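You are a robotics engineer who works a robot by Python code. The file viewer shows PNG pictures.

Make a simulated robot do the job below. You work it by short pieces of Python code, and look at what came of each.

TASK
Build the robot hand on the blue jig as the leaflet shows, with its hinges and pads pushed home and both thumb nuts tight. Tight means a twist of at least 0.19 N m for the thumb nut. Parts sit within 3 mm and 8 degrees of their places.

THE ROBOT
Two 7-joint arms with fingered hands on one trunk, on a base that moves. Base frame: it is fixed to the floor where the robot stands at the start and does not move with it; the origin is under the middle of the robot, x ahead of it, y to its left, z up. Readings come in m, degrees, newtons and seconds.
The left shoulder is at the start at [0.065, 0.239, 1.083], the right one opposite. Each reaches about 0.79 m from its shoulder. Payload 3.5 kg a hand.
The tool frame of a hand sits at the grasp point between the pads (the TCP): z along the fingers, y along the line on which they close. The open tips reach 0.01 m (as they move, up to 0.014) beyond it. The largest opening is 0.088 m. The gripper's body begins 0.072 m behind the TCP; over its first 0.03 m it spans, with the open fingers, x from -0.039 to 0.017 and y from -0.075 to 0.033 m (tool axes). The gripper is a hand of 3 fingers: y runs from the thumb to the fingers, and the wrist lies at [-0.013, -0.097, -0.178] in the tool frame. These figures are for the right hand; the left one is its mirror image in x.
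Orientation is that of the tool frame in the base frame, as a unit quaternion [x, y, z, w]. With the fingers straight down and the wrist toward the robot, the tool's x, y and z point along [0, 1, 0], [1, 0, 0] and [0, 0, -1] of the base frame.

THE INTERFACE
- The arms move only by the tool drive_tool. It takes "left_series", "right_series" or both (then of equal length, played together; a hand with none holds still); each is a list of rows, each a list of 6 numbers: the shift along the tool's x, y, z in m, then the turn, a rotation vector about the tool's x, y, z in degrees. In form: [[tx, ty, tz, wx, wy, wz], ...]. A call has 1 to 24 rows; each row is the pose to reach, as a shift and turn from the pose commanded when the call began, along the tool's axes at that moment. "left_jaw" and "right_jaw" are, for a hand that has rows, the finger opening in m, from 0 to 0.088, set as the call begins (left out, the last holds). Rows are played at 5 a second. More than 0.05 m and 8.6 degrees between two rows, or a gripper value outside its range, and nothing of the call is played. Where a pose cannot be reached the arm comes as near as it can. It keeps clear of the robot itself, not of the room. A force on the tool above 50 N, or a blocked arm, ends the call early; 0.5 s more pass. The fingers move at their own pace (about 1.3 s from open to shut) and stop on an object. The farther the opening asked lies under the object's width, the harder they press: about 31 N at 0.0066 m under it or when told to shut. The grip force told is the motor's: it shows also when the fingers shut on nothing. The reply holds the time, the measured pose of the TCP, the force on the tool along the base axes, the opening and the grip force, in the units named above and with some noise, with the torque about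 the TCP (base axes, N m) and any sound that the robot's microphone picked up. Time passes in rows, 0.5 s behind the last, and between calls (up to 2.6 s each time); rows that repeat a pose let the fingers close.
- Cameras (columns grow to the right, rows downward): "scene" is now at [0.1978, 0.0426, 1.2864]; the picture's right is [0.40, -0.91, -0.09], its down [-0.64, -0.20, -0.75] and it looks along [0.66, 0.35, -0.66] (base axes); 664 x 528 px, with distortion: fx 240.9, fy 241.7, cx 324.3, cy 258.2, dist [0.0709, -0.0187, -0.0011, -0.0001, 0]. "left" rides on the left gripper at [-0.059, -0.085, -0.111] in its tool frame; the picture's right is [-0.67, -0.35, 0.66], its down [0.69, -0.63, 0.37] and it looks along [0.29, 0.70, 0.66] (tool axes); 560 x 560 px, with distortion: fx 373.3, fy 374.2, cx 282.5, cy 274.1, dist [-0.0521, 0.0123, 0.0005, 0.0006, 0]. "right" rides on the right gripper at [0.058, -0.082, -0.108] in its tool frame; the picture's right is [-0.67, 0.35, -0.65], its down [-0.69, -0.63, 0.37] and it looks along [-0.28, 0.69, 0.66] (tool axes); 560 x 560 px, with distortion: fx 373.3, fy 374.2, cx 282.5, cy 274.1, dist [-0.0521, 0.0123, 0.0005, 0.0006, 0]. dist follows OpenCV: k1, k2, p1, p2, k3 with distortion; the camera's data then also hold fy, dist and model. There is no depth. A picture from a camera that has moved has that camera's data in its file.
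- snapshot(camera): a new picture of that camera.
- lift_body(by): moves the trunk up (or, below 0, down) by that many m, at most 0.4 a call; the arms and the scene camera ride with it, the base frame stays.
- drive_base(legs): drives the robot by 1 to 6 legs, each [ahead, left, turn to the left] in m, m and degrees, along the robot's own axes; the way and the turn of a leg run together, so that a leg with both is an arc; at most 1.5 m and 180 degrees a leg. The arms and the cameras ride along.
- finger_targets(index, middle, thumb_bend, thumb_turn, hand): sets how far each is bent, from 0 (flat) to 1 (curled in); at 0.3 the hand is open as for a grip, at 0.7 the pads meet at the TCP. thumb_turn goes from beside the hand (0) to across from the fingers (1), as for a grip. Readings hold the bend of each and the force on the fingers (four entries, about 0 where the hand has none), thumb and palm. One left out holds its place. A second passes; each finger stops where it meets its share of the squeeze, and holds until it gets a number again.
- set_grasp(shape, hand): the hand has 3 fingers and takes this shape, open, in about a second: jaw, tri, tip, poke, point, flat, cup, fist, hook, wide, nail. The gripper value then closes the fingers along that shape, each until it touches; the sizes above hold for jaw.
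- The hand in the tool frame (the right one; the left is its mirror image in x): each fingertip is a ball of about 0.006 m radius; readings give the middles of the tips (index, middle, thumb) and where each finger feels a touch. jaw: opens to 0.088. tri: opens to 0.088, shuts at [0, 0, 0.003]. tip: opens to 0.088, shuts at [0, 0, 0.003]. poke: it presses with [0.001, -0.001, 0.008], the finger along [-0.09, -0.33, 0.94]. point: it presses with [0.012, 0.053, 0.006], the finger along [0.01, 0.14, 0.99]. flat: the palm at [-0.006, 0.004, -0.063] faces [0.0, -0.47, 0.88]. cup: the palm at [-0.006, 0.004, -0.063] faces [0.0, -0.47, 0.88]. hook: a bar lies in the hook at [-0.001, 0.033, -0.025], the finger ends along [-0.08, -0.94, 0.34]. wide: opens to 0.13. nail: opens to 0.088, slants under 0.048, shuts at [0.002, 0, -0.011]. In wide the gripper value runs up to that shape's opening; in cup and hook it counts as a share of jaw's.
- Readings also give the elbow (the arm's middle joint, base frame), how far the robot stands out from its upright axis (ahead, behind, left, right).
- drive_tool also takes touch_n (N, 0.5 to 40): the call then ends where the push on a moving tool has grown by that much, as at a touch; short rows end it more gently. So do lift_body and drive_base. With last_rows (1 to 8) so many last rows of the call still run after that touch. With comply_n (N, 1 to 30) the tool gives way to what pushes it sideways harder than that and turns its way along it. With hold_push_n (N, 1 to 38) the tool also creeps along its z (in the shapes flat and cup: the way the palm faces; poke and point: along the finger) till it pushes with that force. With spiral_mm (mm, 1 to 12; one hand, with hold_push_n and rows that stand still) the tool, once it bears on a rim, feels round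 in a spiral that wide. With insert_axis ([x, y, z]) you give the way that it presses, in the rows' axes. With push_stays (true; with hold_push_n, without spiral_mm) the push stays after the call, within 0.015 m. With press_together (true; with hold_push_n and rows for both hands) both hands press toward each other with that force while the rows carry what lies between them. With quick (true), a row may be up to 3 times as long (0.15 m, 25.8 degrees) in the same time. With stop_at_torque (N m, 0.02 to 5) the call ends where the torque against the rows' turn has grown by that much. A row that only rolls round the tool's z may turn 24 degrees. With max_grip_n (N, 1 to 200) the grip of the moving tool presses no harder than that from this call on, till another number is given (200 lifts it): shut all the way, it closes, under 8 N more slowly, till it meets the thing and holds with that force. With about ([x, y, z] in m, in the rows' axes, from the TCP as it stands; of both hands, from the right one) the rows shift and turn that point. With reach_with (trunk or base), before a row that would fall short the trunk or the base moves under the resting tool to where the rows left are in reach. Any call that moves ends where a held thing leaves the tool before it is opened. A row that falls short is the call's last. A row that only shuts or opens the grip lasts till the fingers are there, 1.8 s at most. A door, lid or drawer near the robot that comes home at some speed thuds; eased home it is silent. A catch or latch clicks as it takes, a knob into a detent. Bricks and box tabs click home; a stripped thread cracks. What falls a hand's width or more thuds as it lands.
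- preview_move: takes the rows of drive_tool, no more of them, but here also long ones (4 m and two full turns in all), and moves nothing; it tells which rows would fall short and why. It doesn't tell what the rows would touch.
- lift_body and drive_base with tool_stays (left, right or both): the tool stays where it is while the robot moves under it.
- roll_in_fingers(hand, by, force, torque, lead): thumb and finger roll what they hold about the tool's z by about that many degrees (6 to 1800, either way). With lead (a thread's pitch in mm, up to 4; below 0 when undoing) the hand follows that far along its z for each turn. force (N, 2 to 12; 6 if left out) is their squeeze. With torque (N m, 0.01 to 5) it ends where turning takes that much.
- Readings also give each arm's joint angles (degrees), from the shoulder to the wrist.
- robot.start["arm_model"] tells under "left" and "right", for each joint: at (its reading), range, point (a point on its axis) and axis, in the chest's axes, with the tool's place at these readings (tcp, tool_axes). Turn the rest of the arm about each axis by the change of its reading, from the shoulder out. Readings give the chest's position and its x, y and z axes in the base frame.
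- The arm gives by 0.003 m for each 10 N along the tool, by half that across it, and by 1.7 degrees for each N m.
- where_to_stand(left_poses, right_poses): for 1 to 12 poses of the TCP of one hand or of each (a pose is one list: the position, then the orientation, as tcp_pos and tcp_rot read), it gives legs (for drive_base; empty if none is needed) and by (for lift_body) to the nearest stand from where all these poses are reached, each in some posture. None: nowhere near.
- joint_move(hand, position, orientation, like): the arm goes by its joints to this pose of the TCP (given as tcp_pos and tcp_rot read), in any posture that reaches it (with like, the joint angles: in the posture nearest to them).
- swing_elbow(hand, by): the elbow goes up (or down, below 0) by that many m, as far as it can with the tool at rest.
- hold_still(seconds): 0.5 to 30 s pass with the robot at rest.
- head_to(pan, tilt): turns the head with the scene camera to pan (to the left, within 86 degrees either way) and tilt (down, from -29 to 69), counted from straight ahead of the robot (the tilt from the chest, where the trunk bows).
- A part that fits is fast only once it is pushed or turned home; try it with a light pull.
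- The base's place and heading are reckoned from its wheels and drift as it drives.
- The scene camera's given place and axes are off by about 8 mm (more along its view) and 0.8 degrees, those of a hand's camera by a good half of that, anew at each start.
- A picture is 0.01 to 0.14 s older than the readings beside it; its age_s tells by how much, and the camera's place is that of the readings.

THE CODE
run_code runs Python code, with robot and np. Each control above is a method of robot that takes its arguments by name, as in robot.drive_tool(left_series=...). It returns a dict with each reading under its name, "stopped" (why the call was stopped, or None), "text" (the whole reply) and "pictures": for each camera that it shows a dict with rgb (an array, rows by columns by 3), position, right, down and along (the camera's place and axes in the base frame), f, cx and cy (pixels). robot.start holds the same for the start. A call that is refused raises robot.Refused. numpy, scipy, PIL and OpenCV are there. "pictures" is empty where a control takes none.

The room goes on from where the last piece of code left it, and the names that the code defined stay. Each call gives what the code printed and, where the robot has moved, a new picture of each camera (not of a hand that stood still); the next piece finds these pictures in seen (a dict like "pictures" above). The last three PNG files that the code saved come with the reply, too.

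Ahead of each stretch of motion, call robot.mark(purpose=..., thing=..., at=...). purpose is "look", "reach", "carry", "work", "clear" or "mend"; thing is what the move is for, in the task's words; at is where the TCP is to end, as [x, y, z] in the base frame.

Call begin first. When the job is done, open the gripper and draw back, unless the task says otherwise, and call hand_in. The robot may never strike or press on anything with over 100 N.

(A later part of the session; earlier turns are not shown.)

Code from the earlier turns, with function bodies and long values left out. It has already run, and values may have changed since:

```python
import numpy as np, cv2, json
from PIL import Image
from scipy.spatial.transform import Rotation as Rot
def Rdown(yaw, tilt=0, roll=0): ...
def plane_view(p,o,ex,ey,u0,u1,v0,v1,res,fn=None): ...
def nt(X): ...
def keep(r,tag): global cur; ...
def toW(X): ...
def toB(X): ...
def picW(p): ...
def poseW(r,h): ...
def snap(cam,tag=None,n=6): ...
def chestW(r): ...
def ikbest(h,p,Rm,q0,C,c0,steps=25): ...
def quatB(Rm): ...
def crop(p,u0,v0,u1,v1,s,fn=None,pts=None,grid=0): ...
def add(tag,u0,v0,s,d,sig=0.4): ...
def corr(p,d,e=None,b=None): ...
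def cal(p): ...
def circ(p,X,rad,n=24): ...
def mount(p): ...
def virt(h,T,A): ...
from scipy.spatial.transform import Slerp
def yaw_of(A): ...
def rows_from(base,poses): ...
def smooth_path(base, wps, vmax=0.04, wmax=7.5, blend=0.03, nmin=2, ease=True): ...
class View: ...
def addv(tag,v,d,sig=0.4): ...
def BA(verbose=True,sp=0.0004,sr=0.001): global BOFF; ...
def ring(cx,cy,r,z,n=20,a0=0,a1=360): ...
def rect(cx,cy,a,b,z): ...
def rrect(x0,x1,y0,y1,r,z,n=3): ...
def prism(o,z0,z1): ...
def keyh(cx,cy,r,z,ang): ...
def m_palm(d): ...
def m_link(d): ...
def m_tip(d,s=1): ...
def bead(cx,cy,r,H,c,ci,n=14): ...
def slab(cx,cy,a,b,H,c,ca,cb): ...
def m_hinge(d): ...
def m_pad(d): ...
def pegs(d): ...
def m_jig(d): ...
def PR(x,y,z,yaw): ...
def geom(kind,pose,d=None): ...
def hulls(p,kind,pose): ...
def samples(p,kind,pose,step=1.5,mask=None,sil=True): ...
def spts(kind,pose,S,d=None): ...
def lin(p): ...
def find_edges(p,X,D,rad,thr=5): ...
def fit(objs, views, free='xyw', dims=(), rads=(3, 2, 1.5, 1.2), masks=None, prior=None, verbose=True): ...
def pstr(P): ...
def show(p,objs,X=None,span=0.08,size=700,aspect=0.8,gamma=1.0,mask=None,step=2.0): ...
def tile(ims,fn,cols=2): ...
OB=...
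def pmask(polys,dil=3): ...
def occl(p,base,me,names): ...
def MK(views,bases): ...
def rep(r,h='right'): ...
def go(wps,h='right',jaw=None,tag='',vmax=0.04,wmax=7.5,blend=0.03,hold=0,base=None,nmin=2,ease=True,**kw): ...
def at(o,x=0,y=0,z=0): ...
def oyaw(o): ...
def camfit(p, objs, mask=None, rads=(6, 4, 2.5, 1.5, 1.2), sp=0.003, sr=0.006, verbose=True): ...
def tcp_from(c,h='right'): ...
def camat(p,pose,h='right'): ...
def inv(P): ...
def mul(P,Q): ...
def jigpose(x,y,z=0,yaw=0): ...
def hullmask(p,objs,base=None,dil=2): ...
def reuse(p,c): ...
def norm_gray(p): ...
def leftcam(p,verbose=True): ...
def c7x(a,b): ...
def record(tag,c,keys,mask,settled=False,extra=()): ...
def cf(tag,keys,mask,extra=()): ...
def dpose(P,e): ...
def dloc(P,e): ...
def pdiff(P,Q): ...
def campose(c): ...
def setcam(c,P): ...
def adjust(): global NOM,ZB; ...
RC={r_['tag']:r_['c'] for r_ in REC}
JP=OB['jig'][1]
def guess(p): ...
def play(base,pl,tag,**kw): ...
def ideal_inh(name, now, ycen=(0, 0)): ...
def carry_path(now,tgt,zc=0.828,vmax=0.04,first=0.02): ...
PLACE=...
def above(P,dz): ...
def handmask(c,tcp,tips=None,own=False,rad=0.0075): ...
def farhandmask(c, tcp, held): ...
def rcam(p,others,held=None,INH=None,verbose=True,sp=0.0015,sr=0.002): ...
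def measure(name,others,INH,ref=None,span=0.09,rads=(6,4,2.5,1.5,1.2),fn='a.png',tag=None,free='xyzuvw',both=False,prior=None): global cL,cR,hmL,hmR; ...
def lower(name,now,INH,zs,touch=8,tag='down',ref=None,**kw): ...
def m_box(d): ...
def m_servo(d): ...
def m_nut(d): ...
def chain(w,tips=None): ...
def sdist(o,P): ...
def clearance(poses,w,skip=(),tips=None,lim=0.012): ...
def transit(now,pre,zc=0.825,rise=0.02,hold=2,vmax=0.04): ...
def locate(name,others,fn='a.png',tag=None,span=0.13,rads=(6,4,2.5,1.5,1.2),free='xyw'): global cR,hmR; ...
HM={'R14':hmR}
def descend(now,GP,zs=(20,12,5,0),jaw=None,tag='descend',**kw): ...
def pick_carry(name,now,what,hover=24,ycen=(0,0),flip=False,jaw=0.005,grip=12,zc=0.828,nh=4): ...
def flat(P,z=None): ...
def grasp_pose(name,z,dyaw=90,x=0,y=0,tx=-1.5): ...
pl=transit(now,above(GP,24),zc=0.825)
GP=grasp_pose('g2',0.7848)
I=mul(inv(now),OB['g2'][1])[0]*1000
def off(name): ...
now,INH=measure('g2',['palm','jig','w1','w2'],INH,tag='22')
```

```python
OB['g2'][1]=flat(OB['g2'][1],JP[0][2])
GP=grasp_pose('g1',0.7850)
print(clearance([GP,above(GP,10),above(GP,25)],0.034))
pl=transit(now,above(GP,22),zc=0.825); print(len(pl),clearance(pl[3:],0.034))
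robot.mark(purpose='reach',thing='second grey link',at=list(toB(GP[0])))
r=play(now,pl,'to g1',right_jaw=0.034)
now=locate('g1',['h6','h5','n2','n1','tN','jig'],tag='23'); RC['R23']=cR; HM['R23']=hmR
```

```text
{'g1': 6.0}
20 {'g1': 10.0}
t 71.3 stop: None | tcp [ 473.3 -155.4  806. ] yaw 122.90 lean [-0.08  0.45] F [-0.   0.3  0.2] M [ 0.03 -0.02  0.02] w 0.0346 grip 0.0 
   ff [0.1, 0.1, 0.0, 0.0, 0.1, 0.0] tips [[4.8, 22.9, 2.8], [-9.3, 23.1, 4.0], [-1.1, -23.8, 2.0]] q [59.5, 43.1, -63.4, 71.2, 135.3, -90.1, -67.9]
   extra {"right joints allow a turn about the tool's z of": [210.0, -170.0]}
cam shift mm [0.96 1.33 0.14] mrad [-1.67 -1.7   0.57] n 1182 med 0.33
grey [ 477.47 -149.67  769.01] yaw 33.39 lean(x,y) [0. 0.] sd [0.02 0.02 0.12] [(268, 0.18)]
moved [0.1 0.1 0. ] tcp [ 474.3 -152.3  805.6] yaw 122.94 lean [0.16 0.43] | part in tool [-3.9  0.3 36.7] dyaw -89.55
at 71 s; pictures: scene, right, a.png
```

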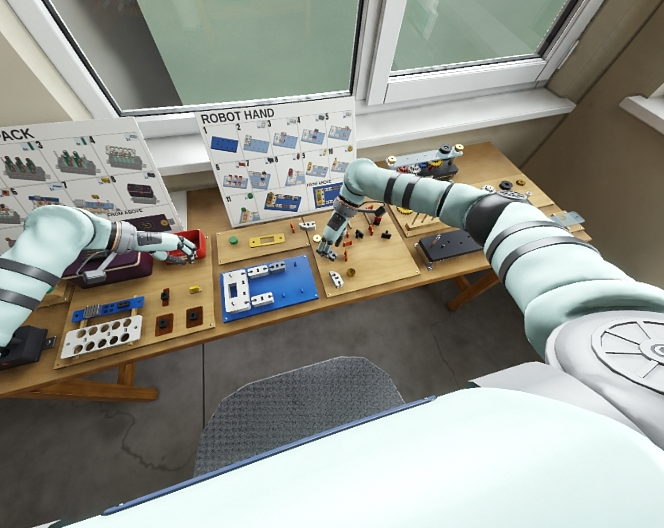

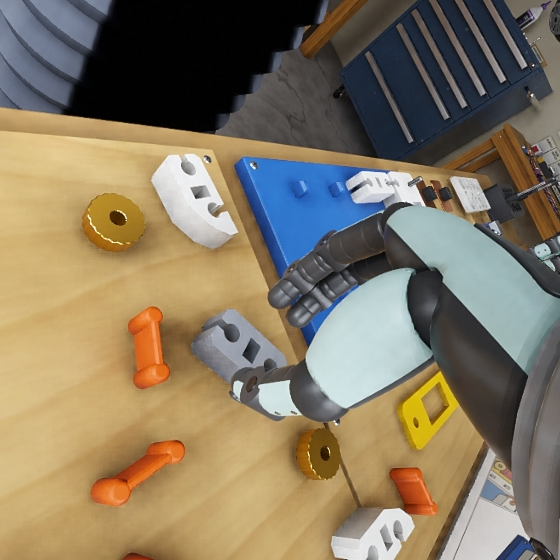

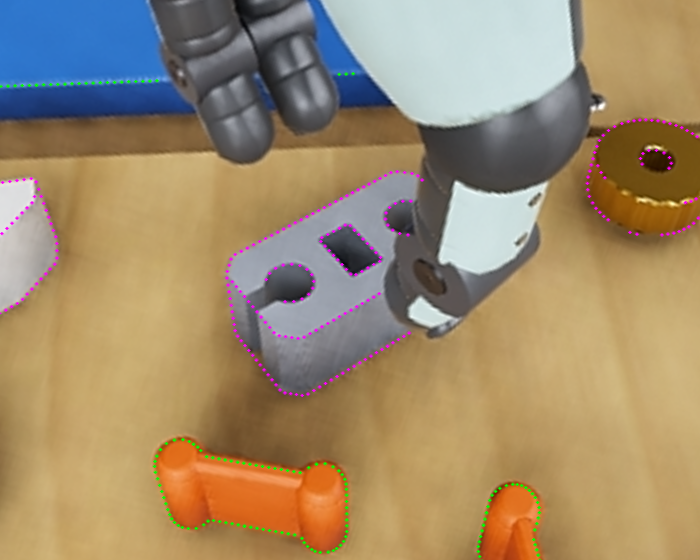

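```python
def carry_path(now,tgt,zc=0.828,vmax=0.04,first=0.02):
    A0,A1=now[1],tgt[1]
    y0=yaw_of(A0); y1=yaw_of(A1); y0+=360*(y0<-100); y1+=360*(y1<-100)
    Rz=lambda a:Rot.from_euler('z',a,degrees=True).as_matrix()
    sl=Slerp([0,1],Rot.from_matrix([Rz(-y0)@A0,Rz(-y1)@A1])); ori=lambda s:Rz(y0+(y1-y0)*s)@sl(s).as_matrix()
    d=tgt[0]-now[0]; d[2]=0; u=d/np.linalg.norm(d); zt=max(zc-0.004,tgt[0][2]+0.018)
    a=now[0]+[0,0,first]; b=np.r_[(now[0]+u*0.015)[:2],zc]; c=np.r_[(tgt[0]-u*0.012)[:2],zt+0.004]; e=above(tgt,13)
    pl=smooth_path(now,[(a,A0),(b,ori(0.05)),((b+c)/2,ori(0.5)),(c,ori(0.97)),e],vmax=vmax,blend=0.012)
    return pl+[above(tgt,5),tgt]
def transit(now,pre,zc=0.825,rise=0.02,hold=2,vmax=0.04):
    return [now]*hold+carry_path(now,pre,zc,vmax,rise)
GP=grasp_pose('g1',0.7848)
r=descend(now,GP,zs=(14,7,2,0))
now=locate('g1',['h6','h5','n2','n1','tN','jig'],tag='24',fn=None); RC['R24']=cR; HM['R24']=hmR
I=mul(inv(now),OB['g1'][1])[0]*1000
assert abs(I[0]+1.5)<3 and abs(I[1])<3 and 12<I[2]<17.5
INH=pick_carry('g1',now,'second grey link',hover=17,flip=True)
now,INH=measure('g1',['jig','w1','w2','g2','palm'],INH,tag='25',both=True)
```

```text
t 72.5 stop: None | tcp [ 475.1 -152.9  784.4] yaw 123.41 lean [-0.13  0.09] F [-0.3  0.2  0.7] M [ 0.01 -0.01  0.01] w 0.0346 grip 0.0 
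   ff [0.0, 0.0, 0.0, 0.0, 0.1, 0.0] tips [[4.8, 22.9, 2.8], [-9.3, 23.1, 4.0], [-1.1, -23.8, 2.0]] q [58.7, 40.0, -63.7, 66.8, 133.9, -90.1, -70.3]
   extra {"right joints allow a turn about the tool's z of": [220.0, -170.0]}
cam shift mm [ 0.68  0.66 -0.23] mrad [-0.18 -0.01 -0.27] n 1274 med 0.36
grey [ 477.47 -149.75  769.01] yaw 33.30 lean(x,y) [0. 0.] sd [0.02 0.02 0.12] [(265, 0.2)]
moved [ 0.  -0.1  0. ] tcp [ 475.8 -149.5  784.6] yaw 123.42 lean [-0.13 -0.07] | part in tool [-1.3 -1.1 15.6] dyaw -90.13
target [0.3849 0.0022 0.8041] -179.1541242929656
17
t 76.9 stop: None | tcp [384.9   2.  803.6] yaw -179.03 lean [0.09 0.07] F [ 0.4 -0.2 -0.6] M [-0.01  0.02  0.02] w 0.0199 grip 11.6 
   ff [6.1, 4.4, 0.0, 0.1, 10.6, 0.0] tips [[5.0, 14.9, 2.9], [-8.7, 14.8, 2.6], [-1.2, -15.0, 1.5]] q [70.5, 14.8, -75.1, 65.8, 139.0, -115.8, -79.6]
   extra {'right_touch': [[0.0053, 0.0114, 0.0028], [-0.0088, 0.0113, 0.0029], [-0.0011, -0.011, 0.0017]], "right joints allow a turn about the tool's z of": [210.0, -140.0]}
cam shift mm [3.52 1.49 0.11] mrad [-2.46  0.25  1.1 ] n 1442 med 0.22
grey [386.     4.06 787.47] yaw 91.08 lean(x,y) [0.07 0.3 ] sd [0.04 0.04 0.03 0.12 0.13 0.15] [(180, 0.16), (145, 0.18)]
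OFF its place (W axes): [ 1.16  0.53 15.99] yaw 0.23 lean(x,y) [0.07 0.3 ] | tcp [385.8   2.4 802.6]
   single [ 1.2   0.53 15.99] yaw 0.15 lean(x,y) [0.07 0.3 ]
   single [ 1.05  0.43 15.99] yaw -0.19 lean(x,y) [0.07 0.3 ]
   in tool [-1.6 -0.2 15.1]
at 77 s; pictures: scene, right, a.png
```

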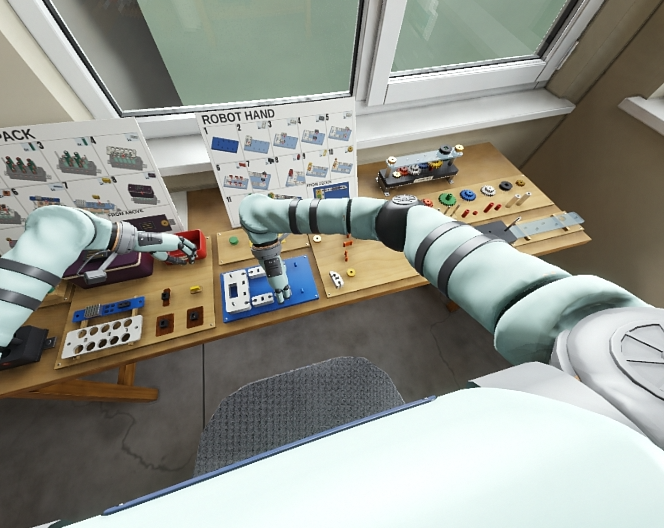

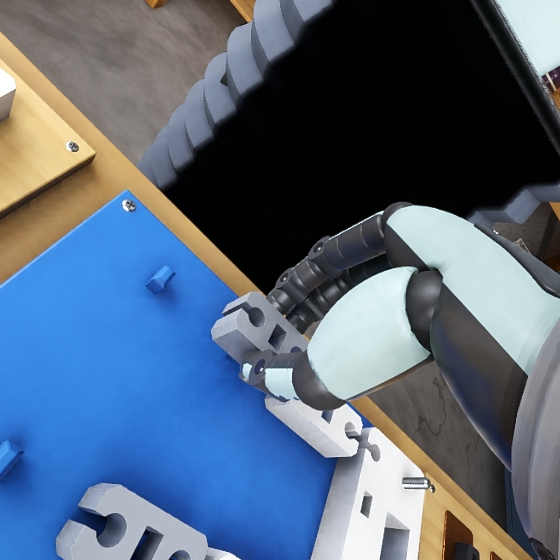

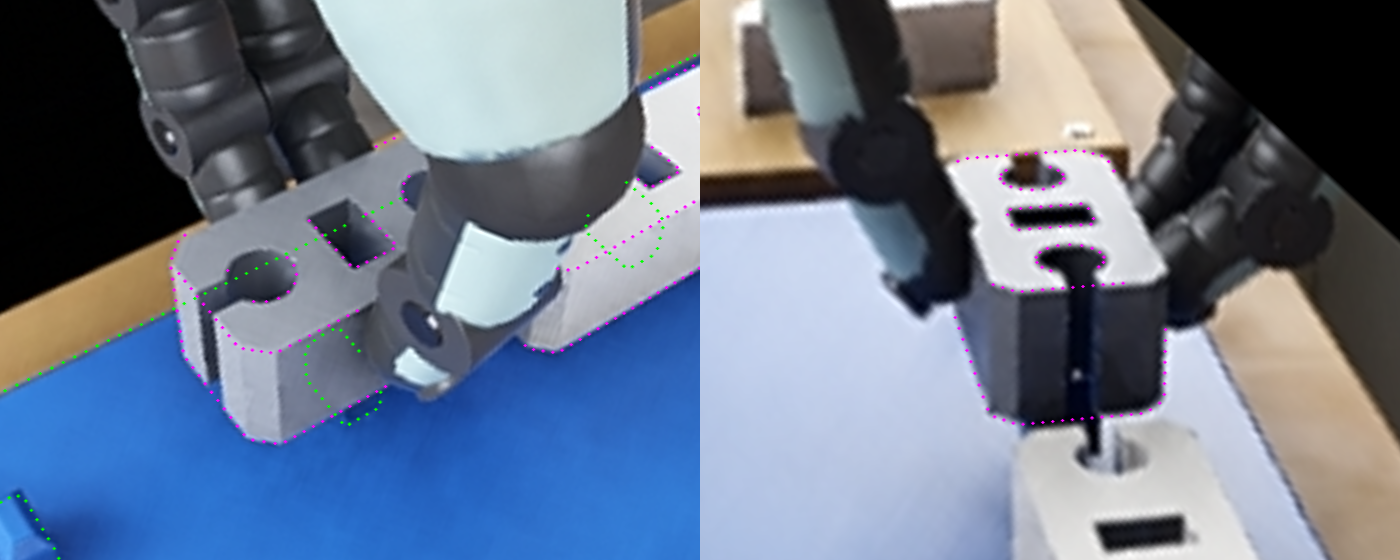

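```python
r,last=lower('g1',now,INH,[14,11.5,9.5,7,4.5,2,0.3,-0.5])
now,INH=measure('g1',['jig','w1','w2','g2','palm'],INH,tag='26')
```

```text
t 78.8 stop: None | tcp [383.6  -0.3 788.1] yaw -179.19 lean [0.11 0.23] F [-0.4  2.2  1. ] M [0.02 0.05 0.03] w 0.018 grip 12.0 
   ff [5.9, 4.9, 0.0, 0.0, 10.3, 0.0] tips [[3.9, 14.5, 3.1], [-8.7, 14.8, 2.6], [0.0, -14.4, 2.0]] q [69.0, 13.9, -75.1, 63.8, 136.9, -115.1, -81.6]
   extra {'right_touch': [[0.0044, 0.0117, 0.0027], [-0.0095, 0.0108, 0.0031], [0.0001, -0.0111, 0.0021]], "right joints allow a turn about the tool's z of": [210.0, -140.0]}
cam shift mm [2.62 0.9  0.25] mrad [-2.75 -0.23  1.73] n 1408 med 0.20
grey [384.78   3.68 772.46] yaw 89.47 lean(x,y) [ 0.42 -2.77] sd [0.05 0.04 0.04 0.12 0.15 0.18] [(165, 0.17), (120, 0.14)]
OFF its place (W axes): [-0.06  0.15  0.98] yaw -1.35 lean(x,y) [ 0.42 -2.77] | tcp [385.    0.9 787.9]
   in tool [-2.8  0.2 15.4]
at 79 s; pictures: scene, right, a.png
```

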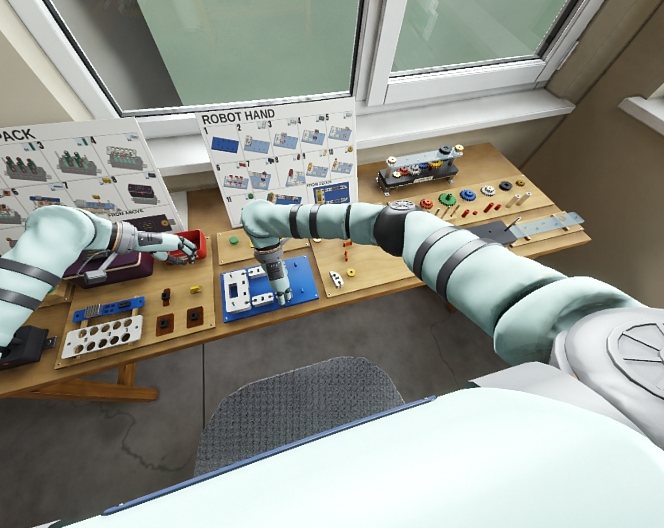

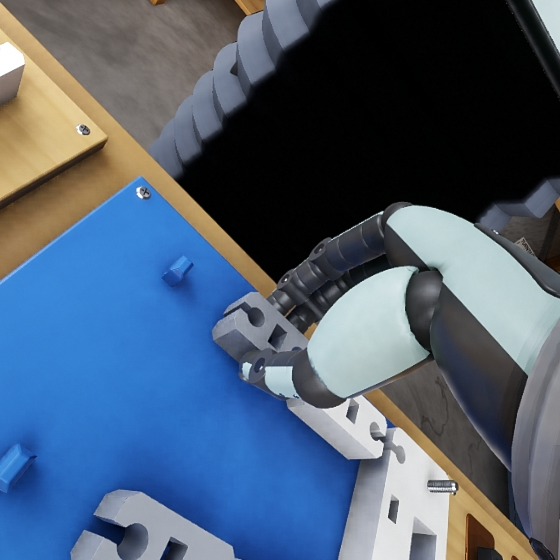

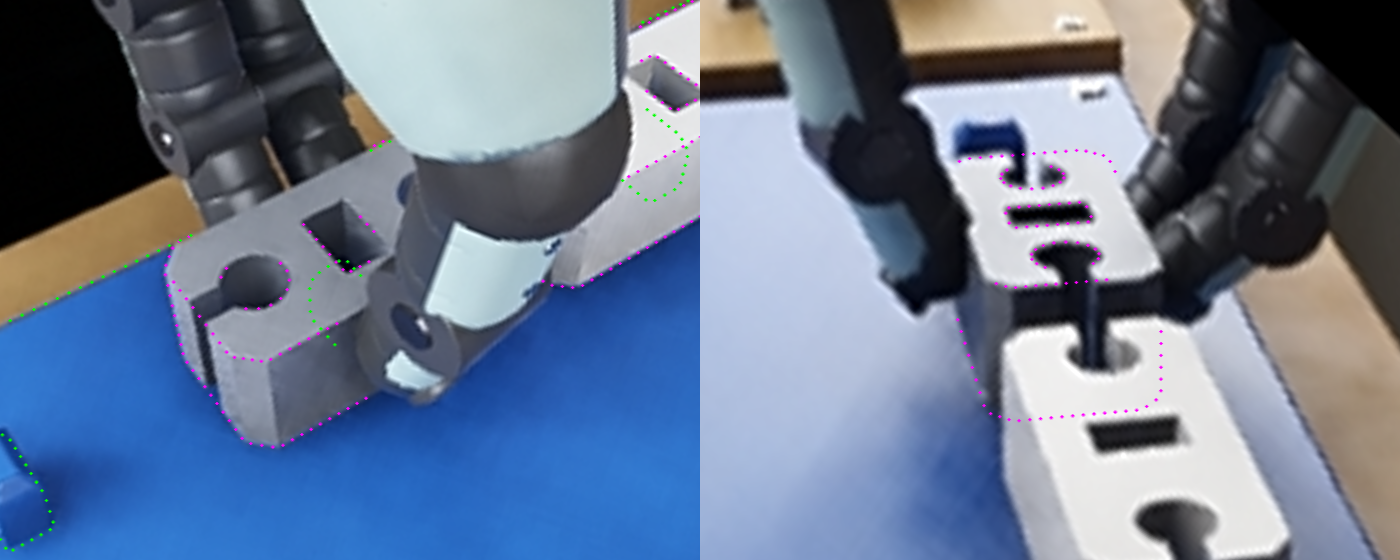

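```python
OB['g1'][1]=flat(OB['g1'][1],JP[0][2])
GP=grasp_pose('tN',0.7850,x=-4.5,tx=0)
print(clearance([GP,above(GP,10),above(GP,25)],0.034))
pl=transit(now,above(GP,22),zc=0.825); print(len(pl),clearance(pl[3:],0.034))
robot.mark(purpose='reach',thing='fingertip link',at=list(toB(GP[0])))
r=play(now,pl,'to tN',right_jaw=0.034)
now=locate('tN',['h6','n1','jig','w2','palm'],tag='27'); RC['R27']=cR; HM['R27']=hmR
cL=leftcam(snap('left','L27'))
ob=[OB[k] for k in('w1','w2','g1','g2')]
q=['grey',OB['g1'][1]]; fit([q],[cR,cL],'xyzuvw',masks=[occl(cR,hmR,OB['g1'],list(OB)),occl(cL,None,OB['g1'],list(OB))])
Image.fromarray(show(cL,ob,X=[0.425,0.03,0.785],span=0.14,size=900,aspect=0.6)).save('b.png')
```

```text
{'tN': 6.0, 'n1': 1.1}
17 {'tN': 10.0}
t 83.5 stop: None | tcp [ 386.7 -144.9  805.3] yaw 98.43 lean [0.12 0.11] F [ 0.4 -0.2  0.3] M [-0.01 -0.02 -0.01] w 0.0346 grip 0.1 
   ff [0.1, 0.0, 0.1, 0.0, 0.0, 0.0] tips [[4.4, 23.1, 3.3], [-9.4, 22.2, 3.0], [-0.5, -23.8, 1.8]] q [46.5, 57.8, -61.9, 105.4, 110.6, -61.3, -39.7]
   extra {"right joints allow a turn about the tool's z of": [160.0, -210.0]}
cam shift mm [1.46 1.9  0.35] mrad [-7.49  0.46 -0.98] n 785 med 0.26
tipN [ 394.15 -144.16  769.01] yaw 8.15 lean(x,y) [0. 0.] sd [0.02 0.02 0.11] [(248, 0.13)]
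moved [-0.1  0.2  0. ] tcp [ 387.9 -143.3  806.2] yaw 98.29 lean [ 0.13 -0.27] | part in tool [-6.  -1.5 37.2] dyaw -90.14
left cam shift [-0.09  0.19  0.39 -0.32  1.21 -0.97] n 155 med 0.10
grey [384.92   3.62 771.67] yaw 90.57 lean(x,y) [-0.01  0.12] sd [0.06 0.07 0.03 0.11 0.19 0.14] [(134, 0.12), (156, 0.07)]
at 83 s; pictures: scene, right, a.png, b.png
```

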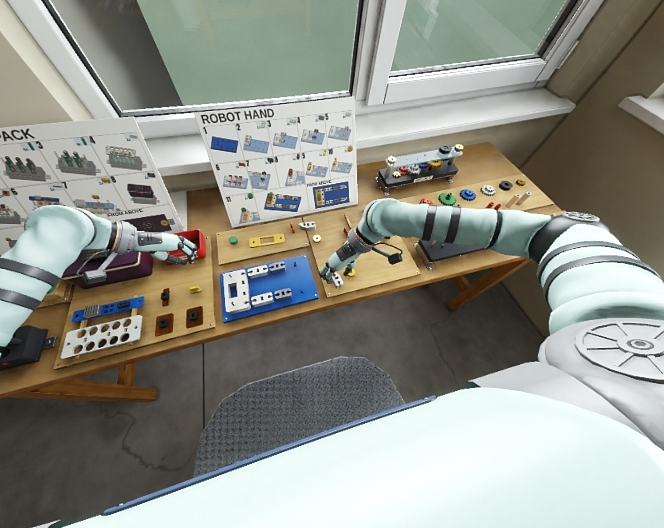

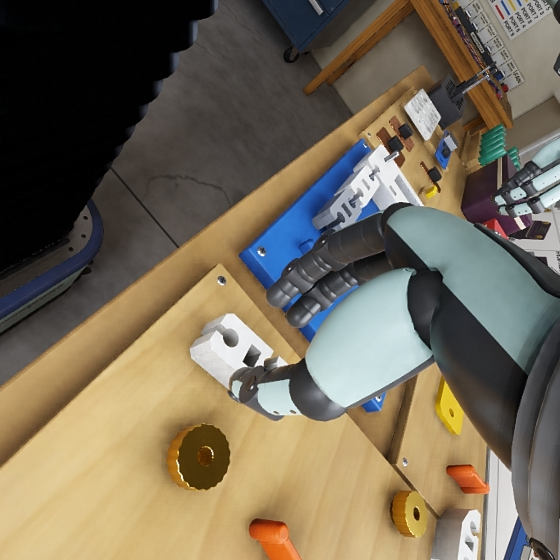

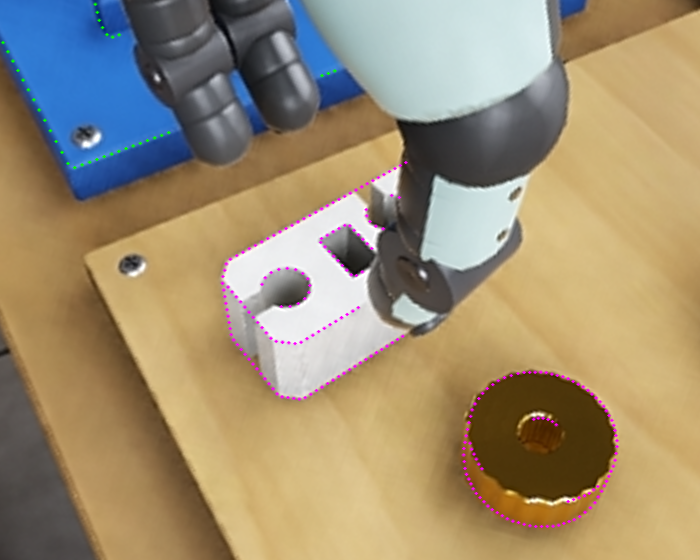

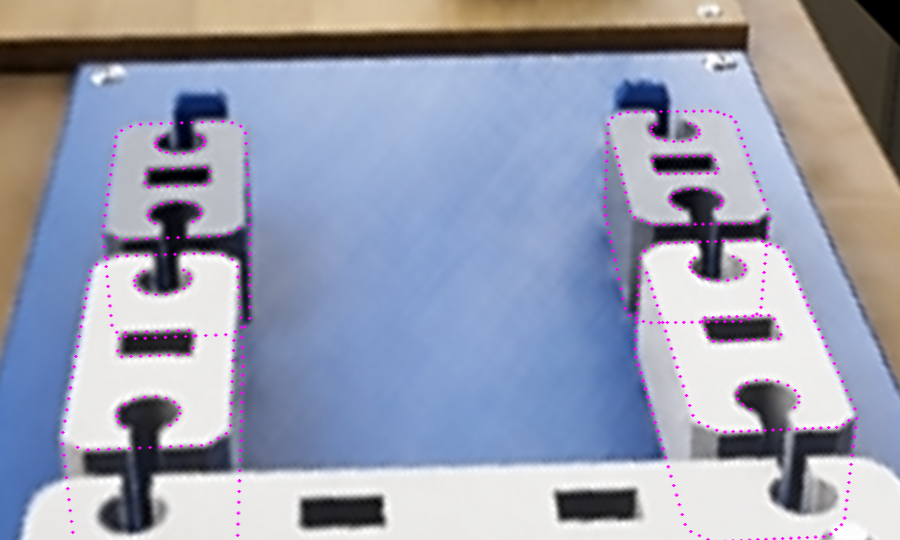

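```python
OB['g1'][1]=flat(q[1],JP[0][2])
GP=grasp_pose('tN',0.7850,x=-4.5,y=0.5,tx=0)
r=descend(now,GP,zs=(14,7,2,0),jaw=0.031)
now=locate('tN',['h6','n1','jig','w2','palm'],tag='28',fn=None); RC['R28']=cR; HM['R28']=hmR
I=mul(inv(now),OB['tN'][1])[0]*1000
assert abs(I[0]+4.5)<3 and abs(I[1])<3 and 12<I[2]<17.5
INH=pick_carry('tN',now,'fingertip link',hover=17)
now,INH=measure('tN',['jig','w1','w2','g2','g1'],INH,tag='29',both=True)
```

```text
t 84.5 stop: None | tcp [ 389.8 -147.9  785.3] yaw 98.21 lean [0.14 0.57] F [-1.2 -0.4  0.7] M [-0.01  0.    0.  ] w 0.0318 grip 0.1 
   ff [0.1, 0.1, 0.0, 0.1, 0.1, 0.1] tips [[4.6, 21.4, 2.7], [-8.3, 21.7, 3.1], [-0.3, -22.2, 2.7]] q [44.4, 56.0, -61.9, 102.3, 109.8, -60.0, -43.1]
   extra {"right joints allow a turn about the tool's z of": [160.0, -210.0]}
cam shift mm [1.44 1.28 1.6 ] mrad [-4.41 -1.54 -3.63] n 876 med 0.23
tipN [ 394.14 -144.32  769.01] yaw 8.06 lean(x,y) [0. 0.] sd [0.02 0.03 0.14] [(228, 0.15)]
moved [-0.  -0.2  0. ] tcp [ 389.2 -145.1  785. ] yaw 97.96 lean [0.27 0.24] | part in tool [-4.9  0.  16. ] dyaw -89.90
target [ 0.3855 -0.0406  0.8045] 0.8458757070343955
22
t 90.0 stop: None | tcp [385.  -42.  803.8] yaw 0.97 lean [-0.32  0.03] F [ 0.8 -0.3  0.5] M [-0.01  0.02  0.01] w 0.0168 grip 12.2 
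   ff [6.7, 4.2, 0.0, 0.0, 10.9, 0.0] tips [[5.5, 14.1, 3.3], [-8.9, 15.1, 3.0], [-0.9, -14.0, 2.1]] q [30.6, 23.6, -56.6, 117.9, 37.7, -115.4, 105.2]
   extra {'right_touch': [[0.0048, 0.0103, 0.0022], [-0.0084, 0.0116, 0.0033], [-0.0012, -0.0114, 0.002]], "right joints allow a turn about the tool's z of": [40.0, -320.0]}
cam shift mm [ 0.27  0.27 -0.28] mrad [ 1.3  -1.42  0.85] n 1892 med 0.26
tipN [386.48 -44.94 787.16] yaw -85.76 lean(x,y) [ 1.02 -0.55] sd [0.07 0.04 0.04 0.1  0.15 0.22] [(143, 0.12), (116, 0.12)]
OFF its place (W axes): [ 0.92  0.53 15.67] yaw 3.40 lean(x,y) [ 1.02 -0.55] | tcp [387.2 -39.6 803.1]
   single [ 0.9   0.53 15.67] yaw 3.30 lean(x,y) [ 1.02 -0.55]
   single [ 0.94  0.4  15.67] yaw 3.92 lean(x,y) [ 1.03 -0.54]
   in tool [-5.3 -0.7 15.9]
at 90 s; pictures: scene, right, a.png
```

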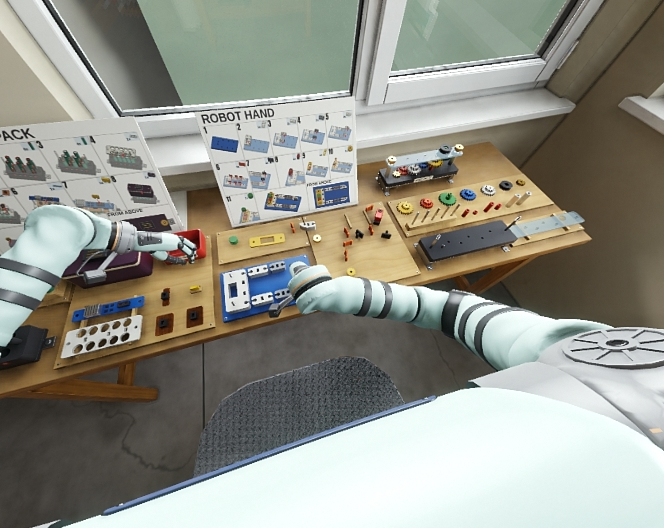

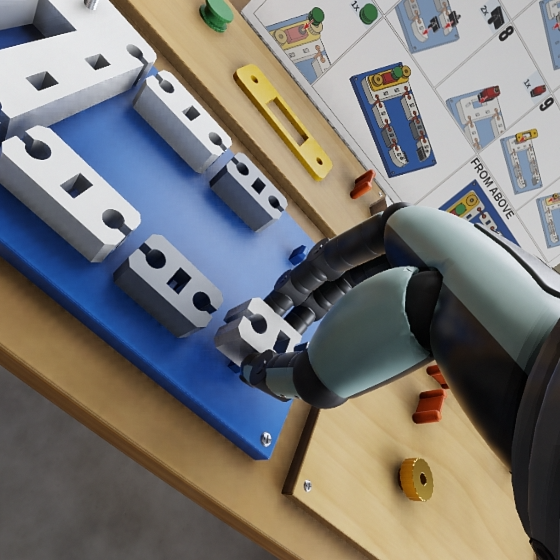

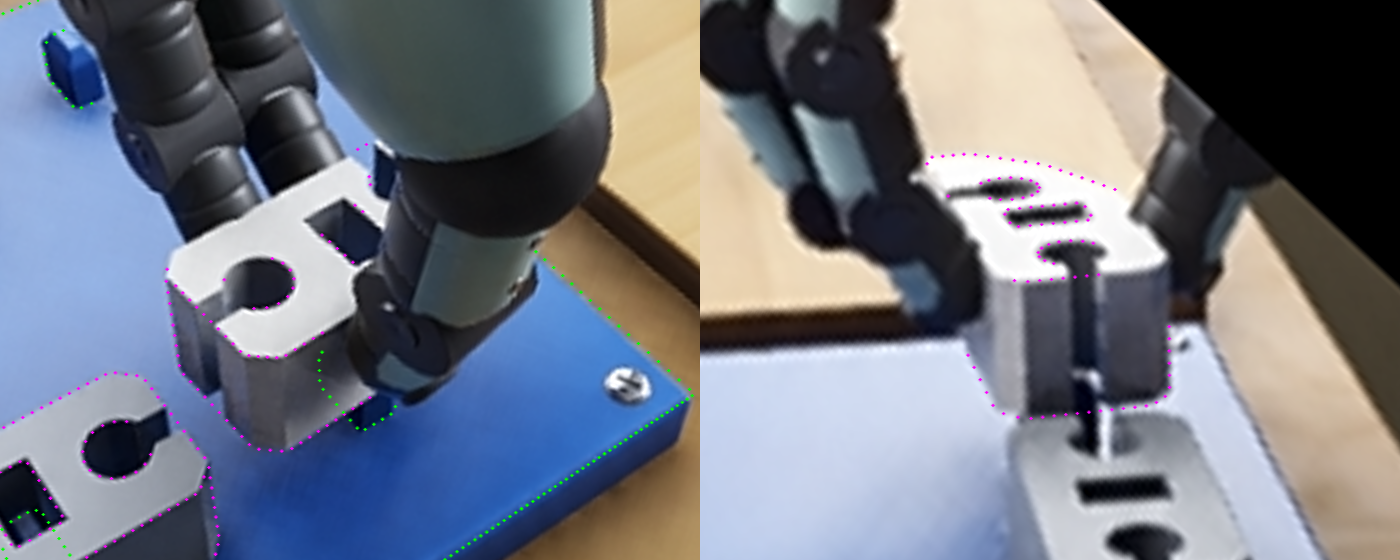

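```python
r,last=lower('tN',now,INH,[14.5,12,9.5,7,4.5,2,0.3,-0.6])
now,INH=measure('tN',['jig','w1','w2','g2','g1'],INH,tag='30')
```

```text
t 92.0 stop: None | tcp [383.6 -41.9 788.5] yaw -2.28 lean [ 0.92 -0.45] F [0.3 0.7 1.1] M [0.   0.01 0.05] w 0.0168 grip 12.0 
   ff [7.1, 3.7, 0.0, 0.0, 11.1, 0.0] tips [[5.5, 14.1, 3.3], [-8.9, 15.1, 3.0], [0.0, -15.1, 2.5]] q [29.7, 22.9, -58.8, 115.3, 33.4, -114.3, 108.5]
   extra {'right_touch': [[0.0054, 0.0112, 0.0038], [-0.0083, 0.0112, 0.0033], [0.0005, -0.0113, 0.0025]], "right joints allow a turn about the tool's z of": [40.0, -90.0]}
cam shift mm [-0.9  -0.19  0.78] mrad [ 1.68 -0.05  2.31] n 1691 med 0.24
tipN [385.61 -45.52 771.63] yaw -90.96 lean(x,y) [-0.25  0.2 ] sd [0.07 0.05 0.04 0.11 0.16 0.21] [(149, 0.14), (114, 0.13)]
OFF its place (W axes): [ 0.05 -0.06  0.14] yaw -1.80 lean(x,y) [-0.25  0.2 ] | tcp [386.2 -40.5 787.7]
   in tool [-5.  -0.7 16.1]
at 92 s; pictures: scene, right, a.png
```

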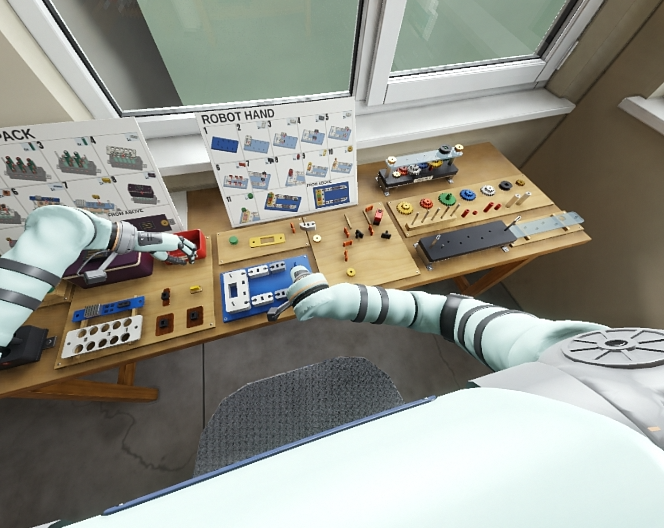

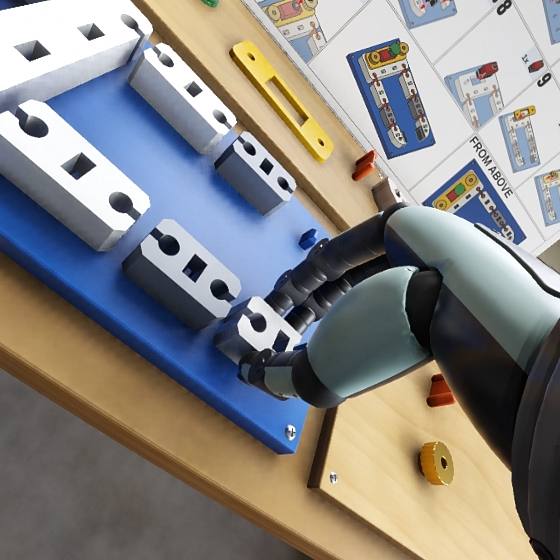

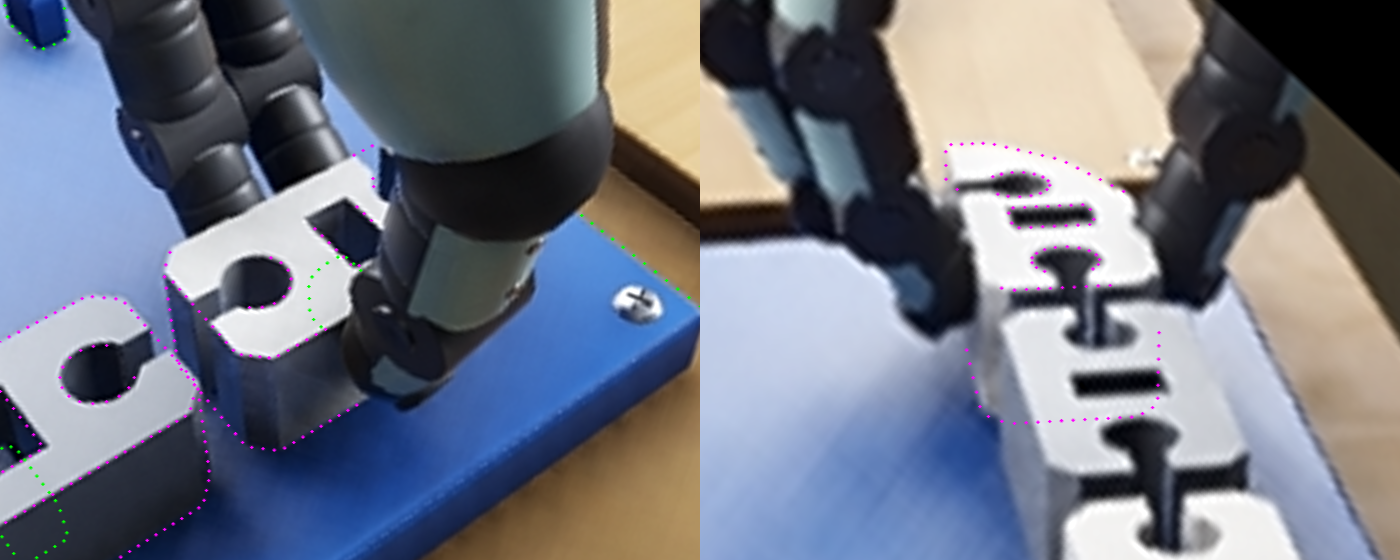

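```python
OB['tN'][1]=flat(OB['tN'][1],JP[0][2])
GP=grasp_pose('tF',0.7850,dyaw=-90,x=-2.5,tx=0)
print(clearance([GP,above(GP,10),above(GP,25)],0.034))
tg=mul(PLACE['tF'],mul(inv(OB['tF'][1]),GP)); print(tg[0],yaw_of(tg[1]))
test=[above(now,40),above(GP,40),GP,above(GP,40)]+[(above(GP,40)[0]+(above(tg,40)[0]-above(GP,40)[0])*s,Rdown(-1.7+182.5*s)) for s in np.linspace(0,1,9)[1:]]+[tg]
print(robot.preview_move(right_series=rows_from(now,test))['text'])
```

```text
{'tF': 6.0, 'n2': 8.6}
[ 0.4695 -0.0417  0.7875] -179.1541242929656
right hand would fall short: row 12, 13 (row 12: the arm would meet the robot's body; short by 0.006 m and 112.0 degrees; another posture of the arm reaches the last pose; with reach_with the robot looks for a place from which the rows are in reach)
right fingertips at the last pose, as now bent (base frame): [[0.51, 0.492, 0.785], [0.506, 0.506, 0.785], [0.537, 0.504, 0.786]]
at 92 s; pictures: scene
```

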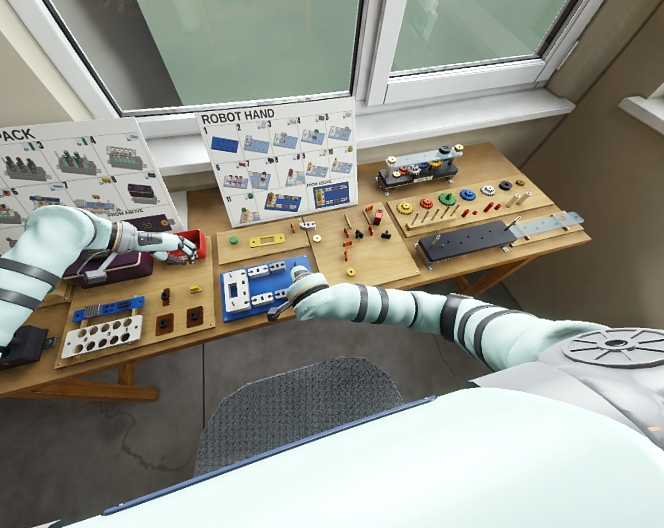

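```python
def rows_from(base,poses):
    T0,A0=base; out=[]; prev=np.zeros(3)
    for T,A in poses:
        w=Rot.from_matrix(A0.T@A).as_rotvec(degrees=True); n=np.linalg.norm(w)
        if n>90:
            w2=w*(n-360)/n
            if np.linalg.norm(w2-prev)<np.linalg.norm(w-prev): w=w2
        prev=w; out.append([float(a) for a in np.r_[A0.T@(T-T0),w]])
    return out
print(np.array(rows_from(now,test))[-4:])
print(robot.preview_move(right_series=rows_from(now,test))['text'])
```

```text
[[  -0.0148    0.1152   -0.0373    0.1527    1.1567 -137.3711]
 [  -0.0065    0.0995   -0.0379   -0.0872    1.2837 -160.1826]
 [   0.0018    0.0839   -0.0385   -0.382     1.3972 -182.9938]
 [   0.002     0.0832    0.0015   -0.3827    1.3974 -183.0397]]
every row is in reach
right fingertips at the last pose, as now bent (base frame): [[0.51, 0.492, 0.785], [0.506, 0.506, 0.785], [0.537, 0.504, 0.786]]
at 92 s; pictures: scene
```

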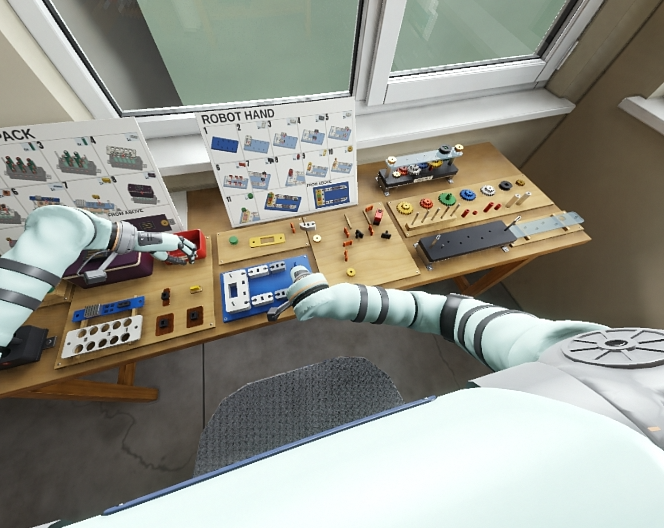

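```python
pl=transit(now,above(GP,22),zc=0.825); print(len(pl),clearance(pl[3:],0.034))
robot.mark(purpose='reach',thing='second fingertip link',at=list(toB(GP[0])))
r=play(now,pl,'to tF',right_jaw=0.034)
now=locate('tF',['h1','n2','s1','s2','h4','h2'],tag='31'); RC['R31']=cR; HM['R31']=hmR
```

```text
12 {'tF': 10.0}
t 95.7 stop: None | tcp [ 590.8 -117.3  808. ] yaw -2.29 lean [-0.34 -0.12] F [0.5 0.2 0.9] M [-0.01  0.   -0.01] w 0.0337 grip 0.0 
   ff [0.0, 0.0, 0.0, 0.0, 0.0, 0.0] tips [[4.6, 23.3, 2.9], [-9.6, 23.1, 3.0], [0.2, -23.7, 2.7]] q [50.0, 28.2, -47.5, 80.7, 44.1, -82.0, 79.2]
   extra {"right joints allow a turn about the tool's z of": [80.0, -100.0]}
cam shift mm [-1.34  0.42  0.85] mrad [ 1.02 -2.86  0.64] n 782 med 0.26
tipF [ 592.4  -110.61  769.01] yaw 88.35 lean(x,y) [0. 0.] sd [0.02 0.02 0.1 ] [(310, 0.14)]
moved [0.1 0.  0. ] tcp [ 591.9 -114.7  807.9] yaw -2.24 lean [-0.21 -0.05] | part in tool [ 4.2  0.5 38.9] dyaw 90.59
at 96 s; pictures: scene, right, a.png
```

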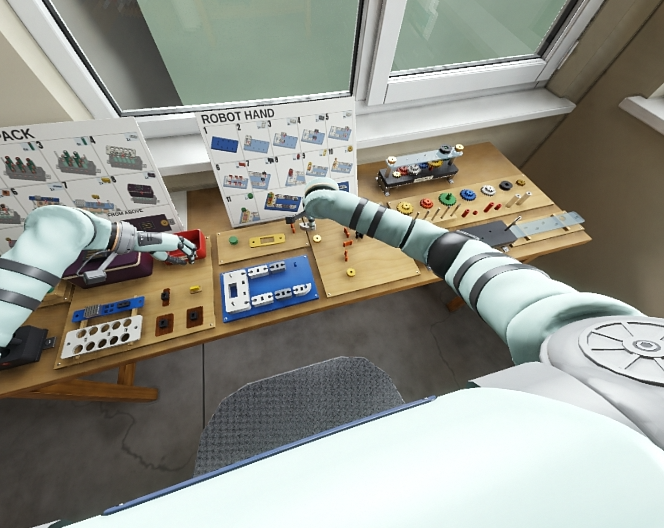

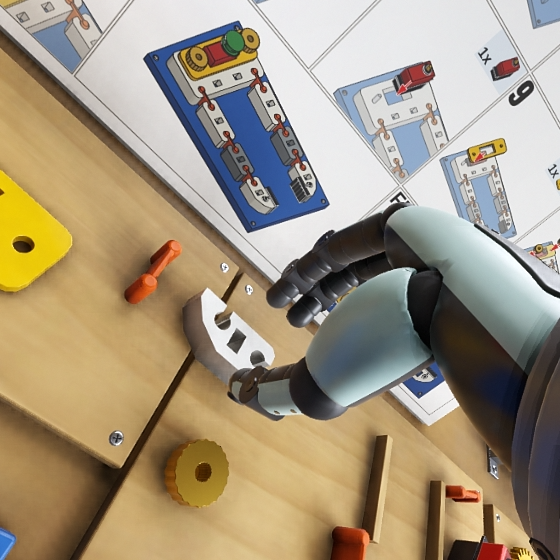

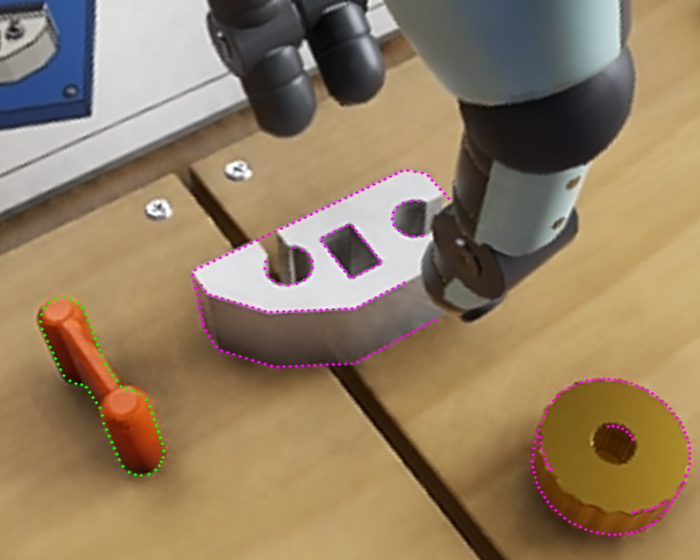

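```python
def play(base,pl,tag,**kw):
    chunks=[pl] if len(pl)<=24 else [pl[:len(pl)-min(24,len(pl)-8)],pl[len(pl)-min(24,len(pl)-8):]]
    for ch in chunks:
        rows=rows_from(base,ch); pv=robot.preview_move(right_series=rows)
        if not pv['text'].startswith('every row is in reach'): print('PREVIEW',pv['text']); raise RuntimeError('out of reach')
        r=keep(robot.drive_tool(right_series=rows,**kw),tag); base=ch[-1]; kw.pop('right_jaw',None)
        if r['stopped']: break
    rep(r); return r
GP=grasp_pose('tF',0.7850,dyaw=-90,x=-2.5,tx=0)
r=descend(now,GP,zs=(15,7,2,0))
now=locate('tF',['h1','n2','s1','s2','h4','h2'],tag='32',fn=None); RC['R32']=cR; HM['R32']=hmR
I=mul(inv(now),OB['tF'][1])[0]*1000
assert abs(I[0]-2.5)<3 and abs(I[1])<3 and 12<I[2]<17.5
INH=pick_carry('tF',now,'second fingertip link',hover=17)
now,INH=measure('tF',['jig','w1','w2','g2','g1','tN'],INH,tag='33',both=True)
```

```text
t 97.0 stop: None | tcp [ 588.9 -115.2  784.5] yaw -1.23 lean [ 0.05 -0.25] F [ 0.5  0.2 -0.2] M [-0.01  0.01  0.  ] w 0.0337 grip 0.0 
   ff [0.1, 0.0, 0.1, 0.0, 0.0, 0.1] tips [[4.6, 23.3, 2.9], [-9.6, 23.1, 3.0], [0.2, -23.7, 2.7]] q [49.1, 26.9, -49.0, 77.4, 40.8, -77.1, 77.5]
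   extra {"right joints allow a turn about the tool's z of": [80.0, -90.0]}
cam shift mm [-1.84  1.6  -0.52] mrad [ 1.42 -0.34  0.77] n 807 med 0.28
tipF [ 592.38 -110.66  769.01] yaw 88.30 lean(x,y) [0. 0.] sd [0.02 0.02 0.1 ] [(286, 0.18)]
moved [-0. -0.  0.] tcp [ 591.7 -112.1  784.9] yaw -1.29 lean [ 0.19 -0.21] | part in tool [ 1.5  0.6 15.9] dyaw 89.60
target [ 0.4695 -0.0427  0.8044] -179.1541242929656
33
t 105.7 stop: None | tcp [468.3 -46.5 804.2] yaw -179.03 lean [-0.07  0.09] F [ 0.2  1.  -0.2] M [ 0.01 -0.02 -0.03] w 0.0173 grip 12.0 
   ff [7.4, 3.0, 0.0, 0.0, 10.3, 0.0] tips [[5.0, 13.7, 2.8], [-9.2, 15.2, 3.6], [-0.6, -15.5, 2.0]] q [70.7, 8.4, -58.5, 38.1, 135.3, -136.4, -88.1]
   extra {'right_touch': [[0.0053, 0.0115, 0.003], [-0.0089, 0.0108, 0.0029], [0.0006, -0.0107, 0.0023]], "right joints allow a turn about the tool's z of": [230.0, -120.0]}
cam shift mm [2.26 0.44 1.  ] mrad [ 2.53 -6.48  1.33] n 1037 med 0.22
tipF [471.22 -48.71 789.58] yaw -88.81 lean(x,y) [-1.24 -0.73] sd [0.05 0.03 0.03 0.1  0.14 0.12] [(216, 0.17), (108, 0.13)]
OFF its place (W axes): [ 1.67 -4.49 18.1 ] yaw 0.33 lean(x,y) [-1.24 -0.73] | tcp [471.  -46.5 805.4]
   single [ 1.66 -4.49 18.1 ] yaw 0.39 lean(x,y) [-1.24 -0.74]
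   single [ 1.62 -4.46 18.1 ] yaw -0.12 lean(x,y) [-1.24 -0.72]
   in tool [ 2.2 -0.1 15.8]
at 106 s; pictures: scene, right, a.png
```

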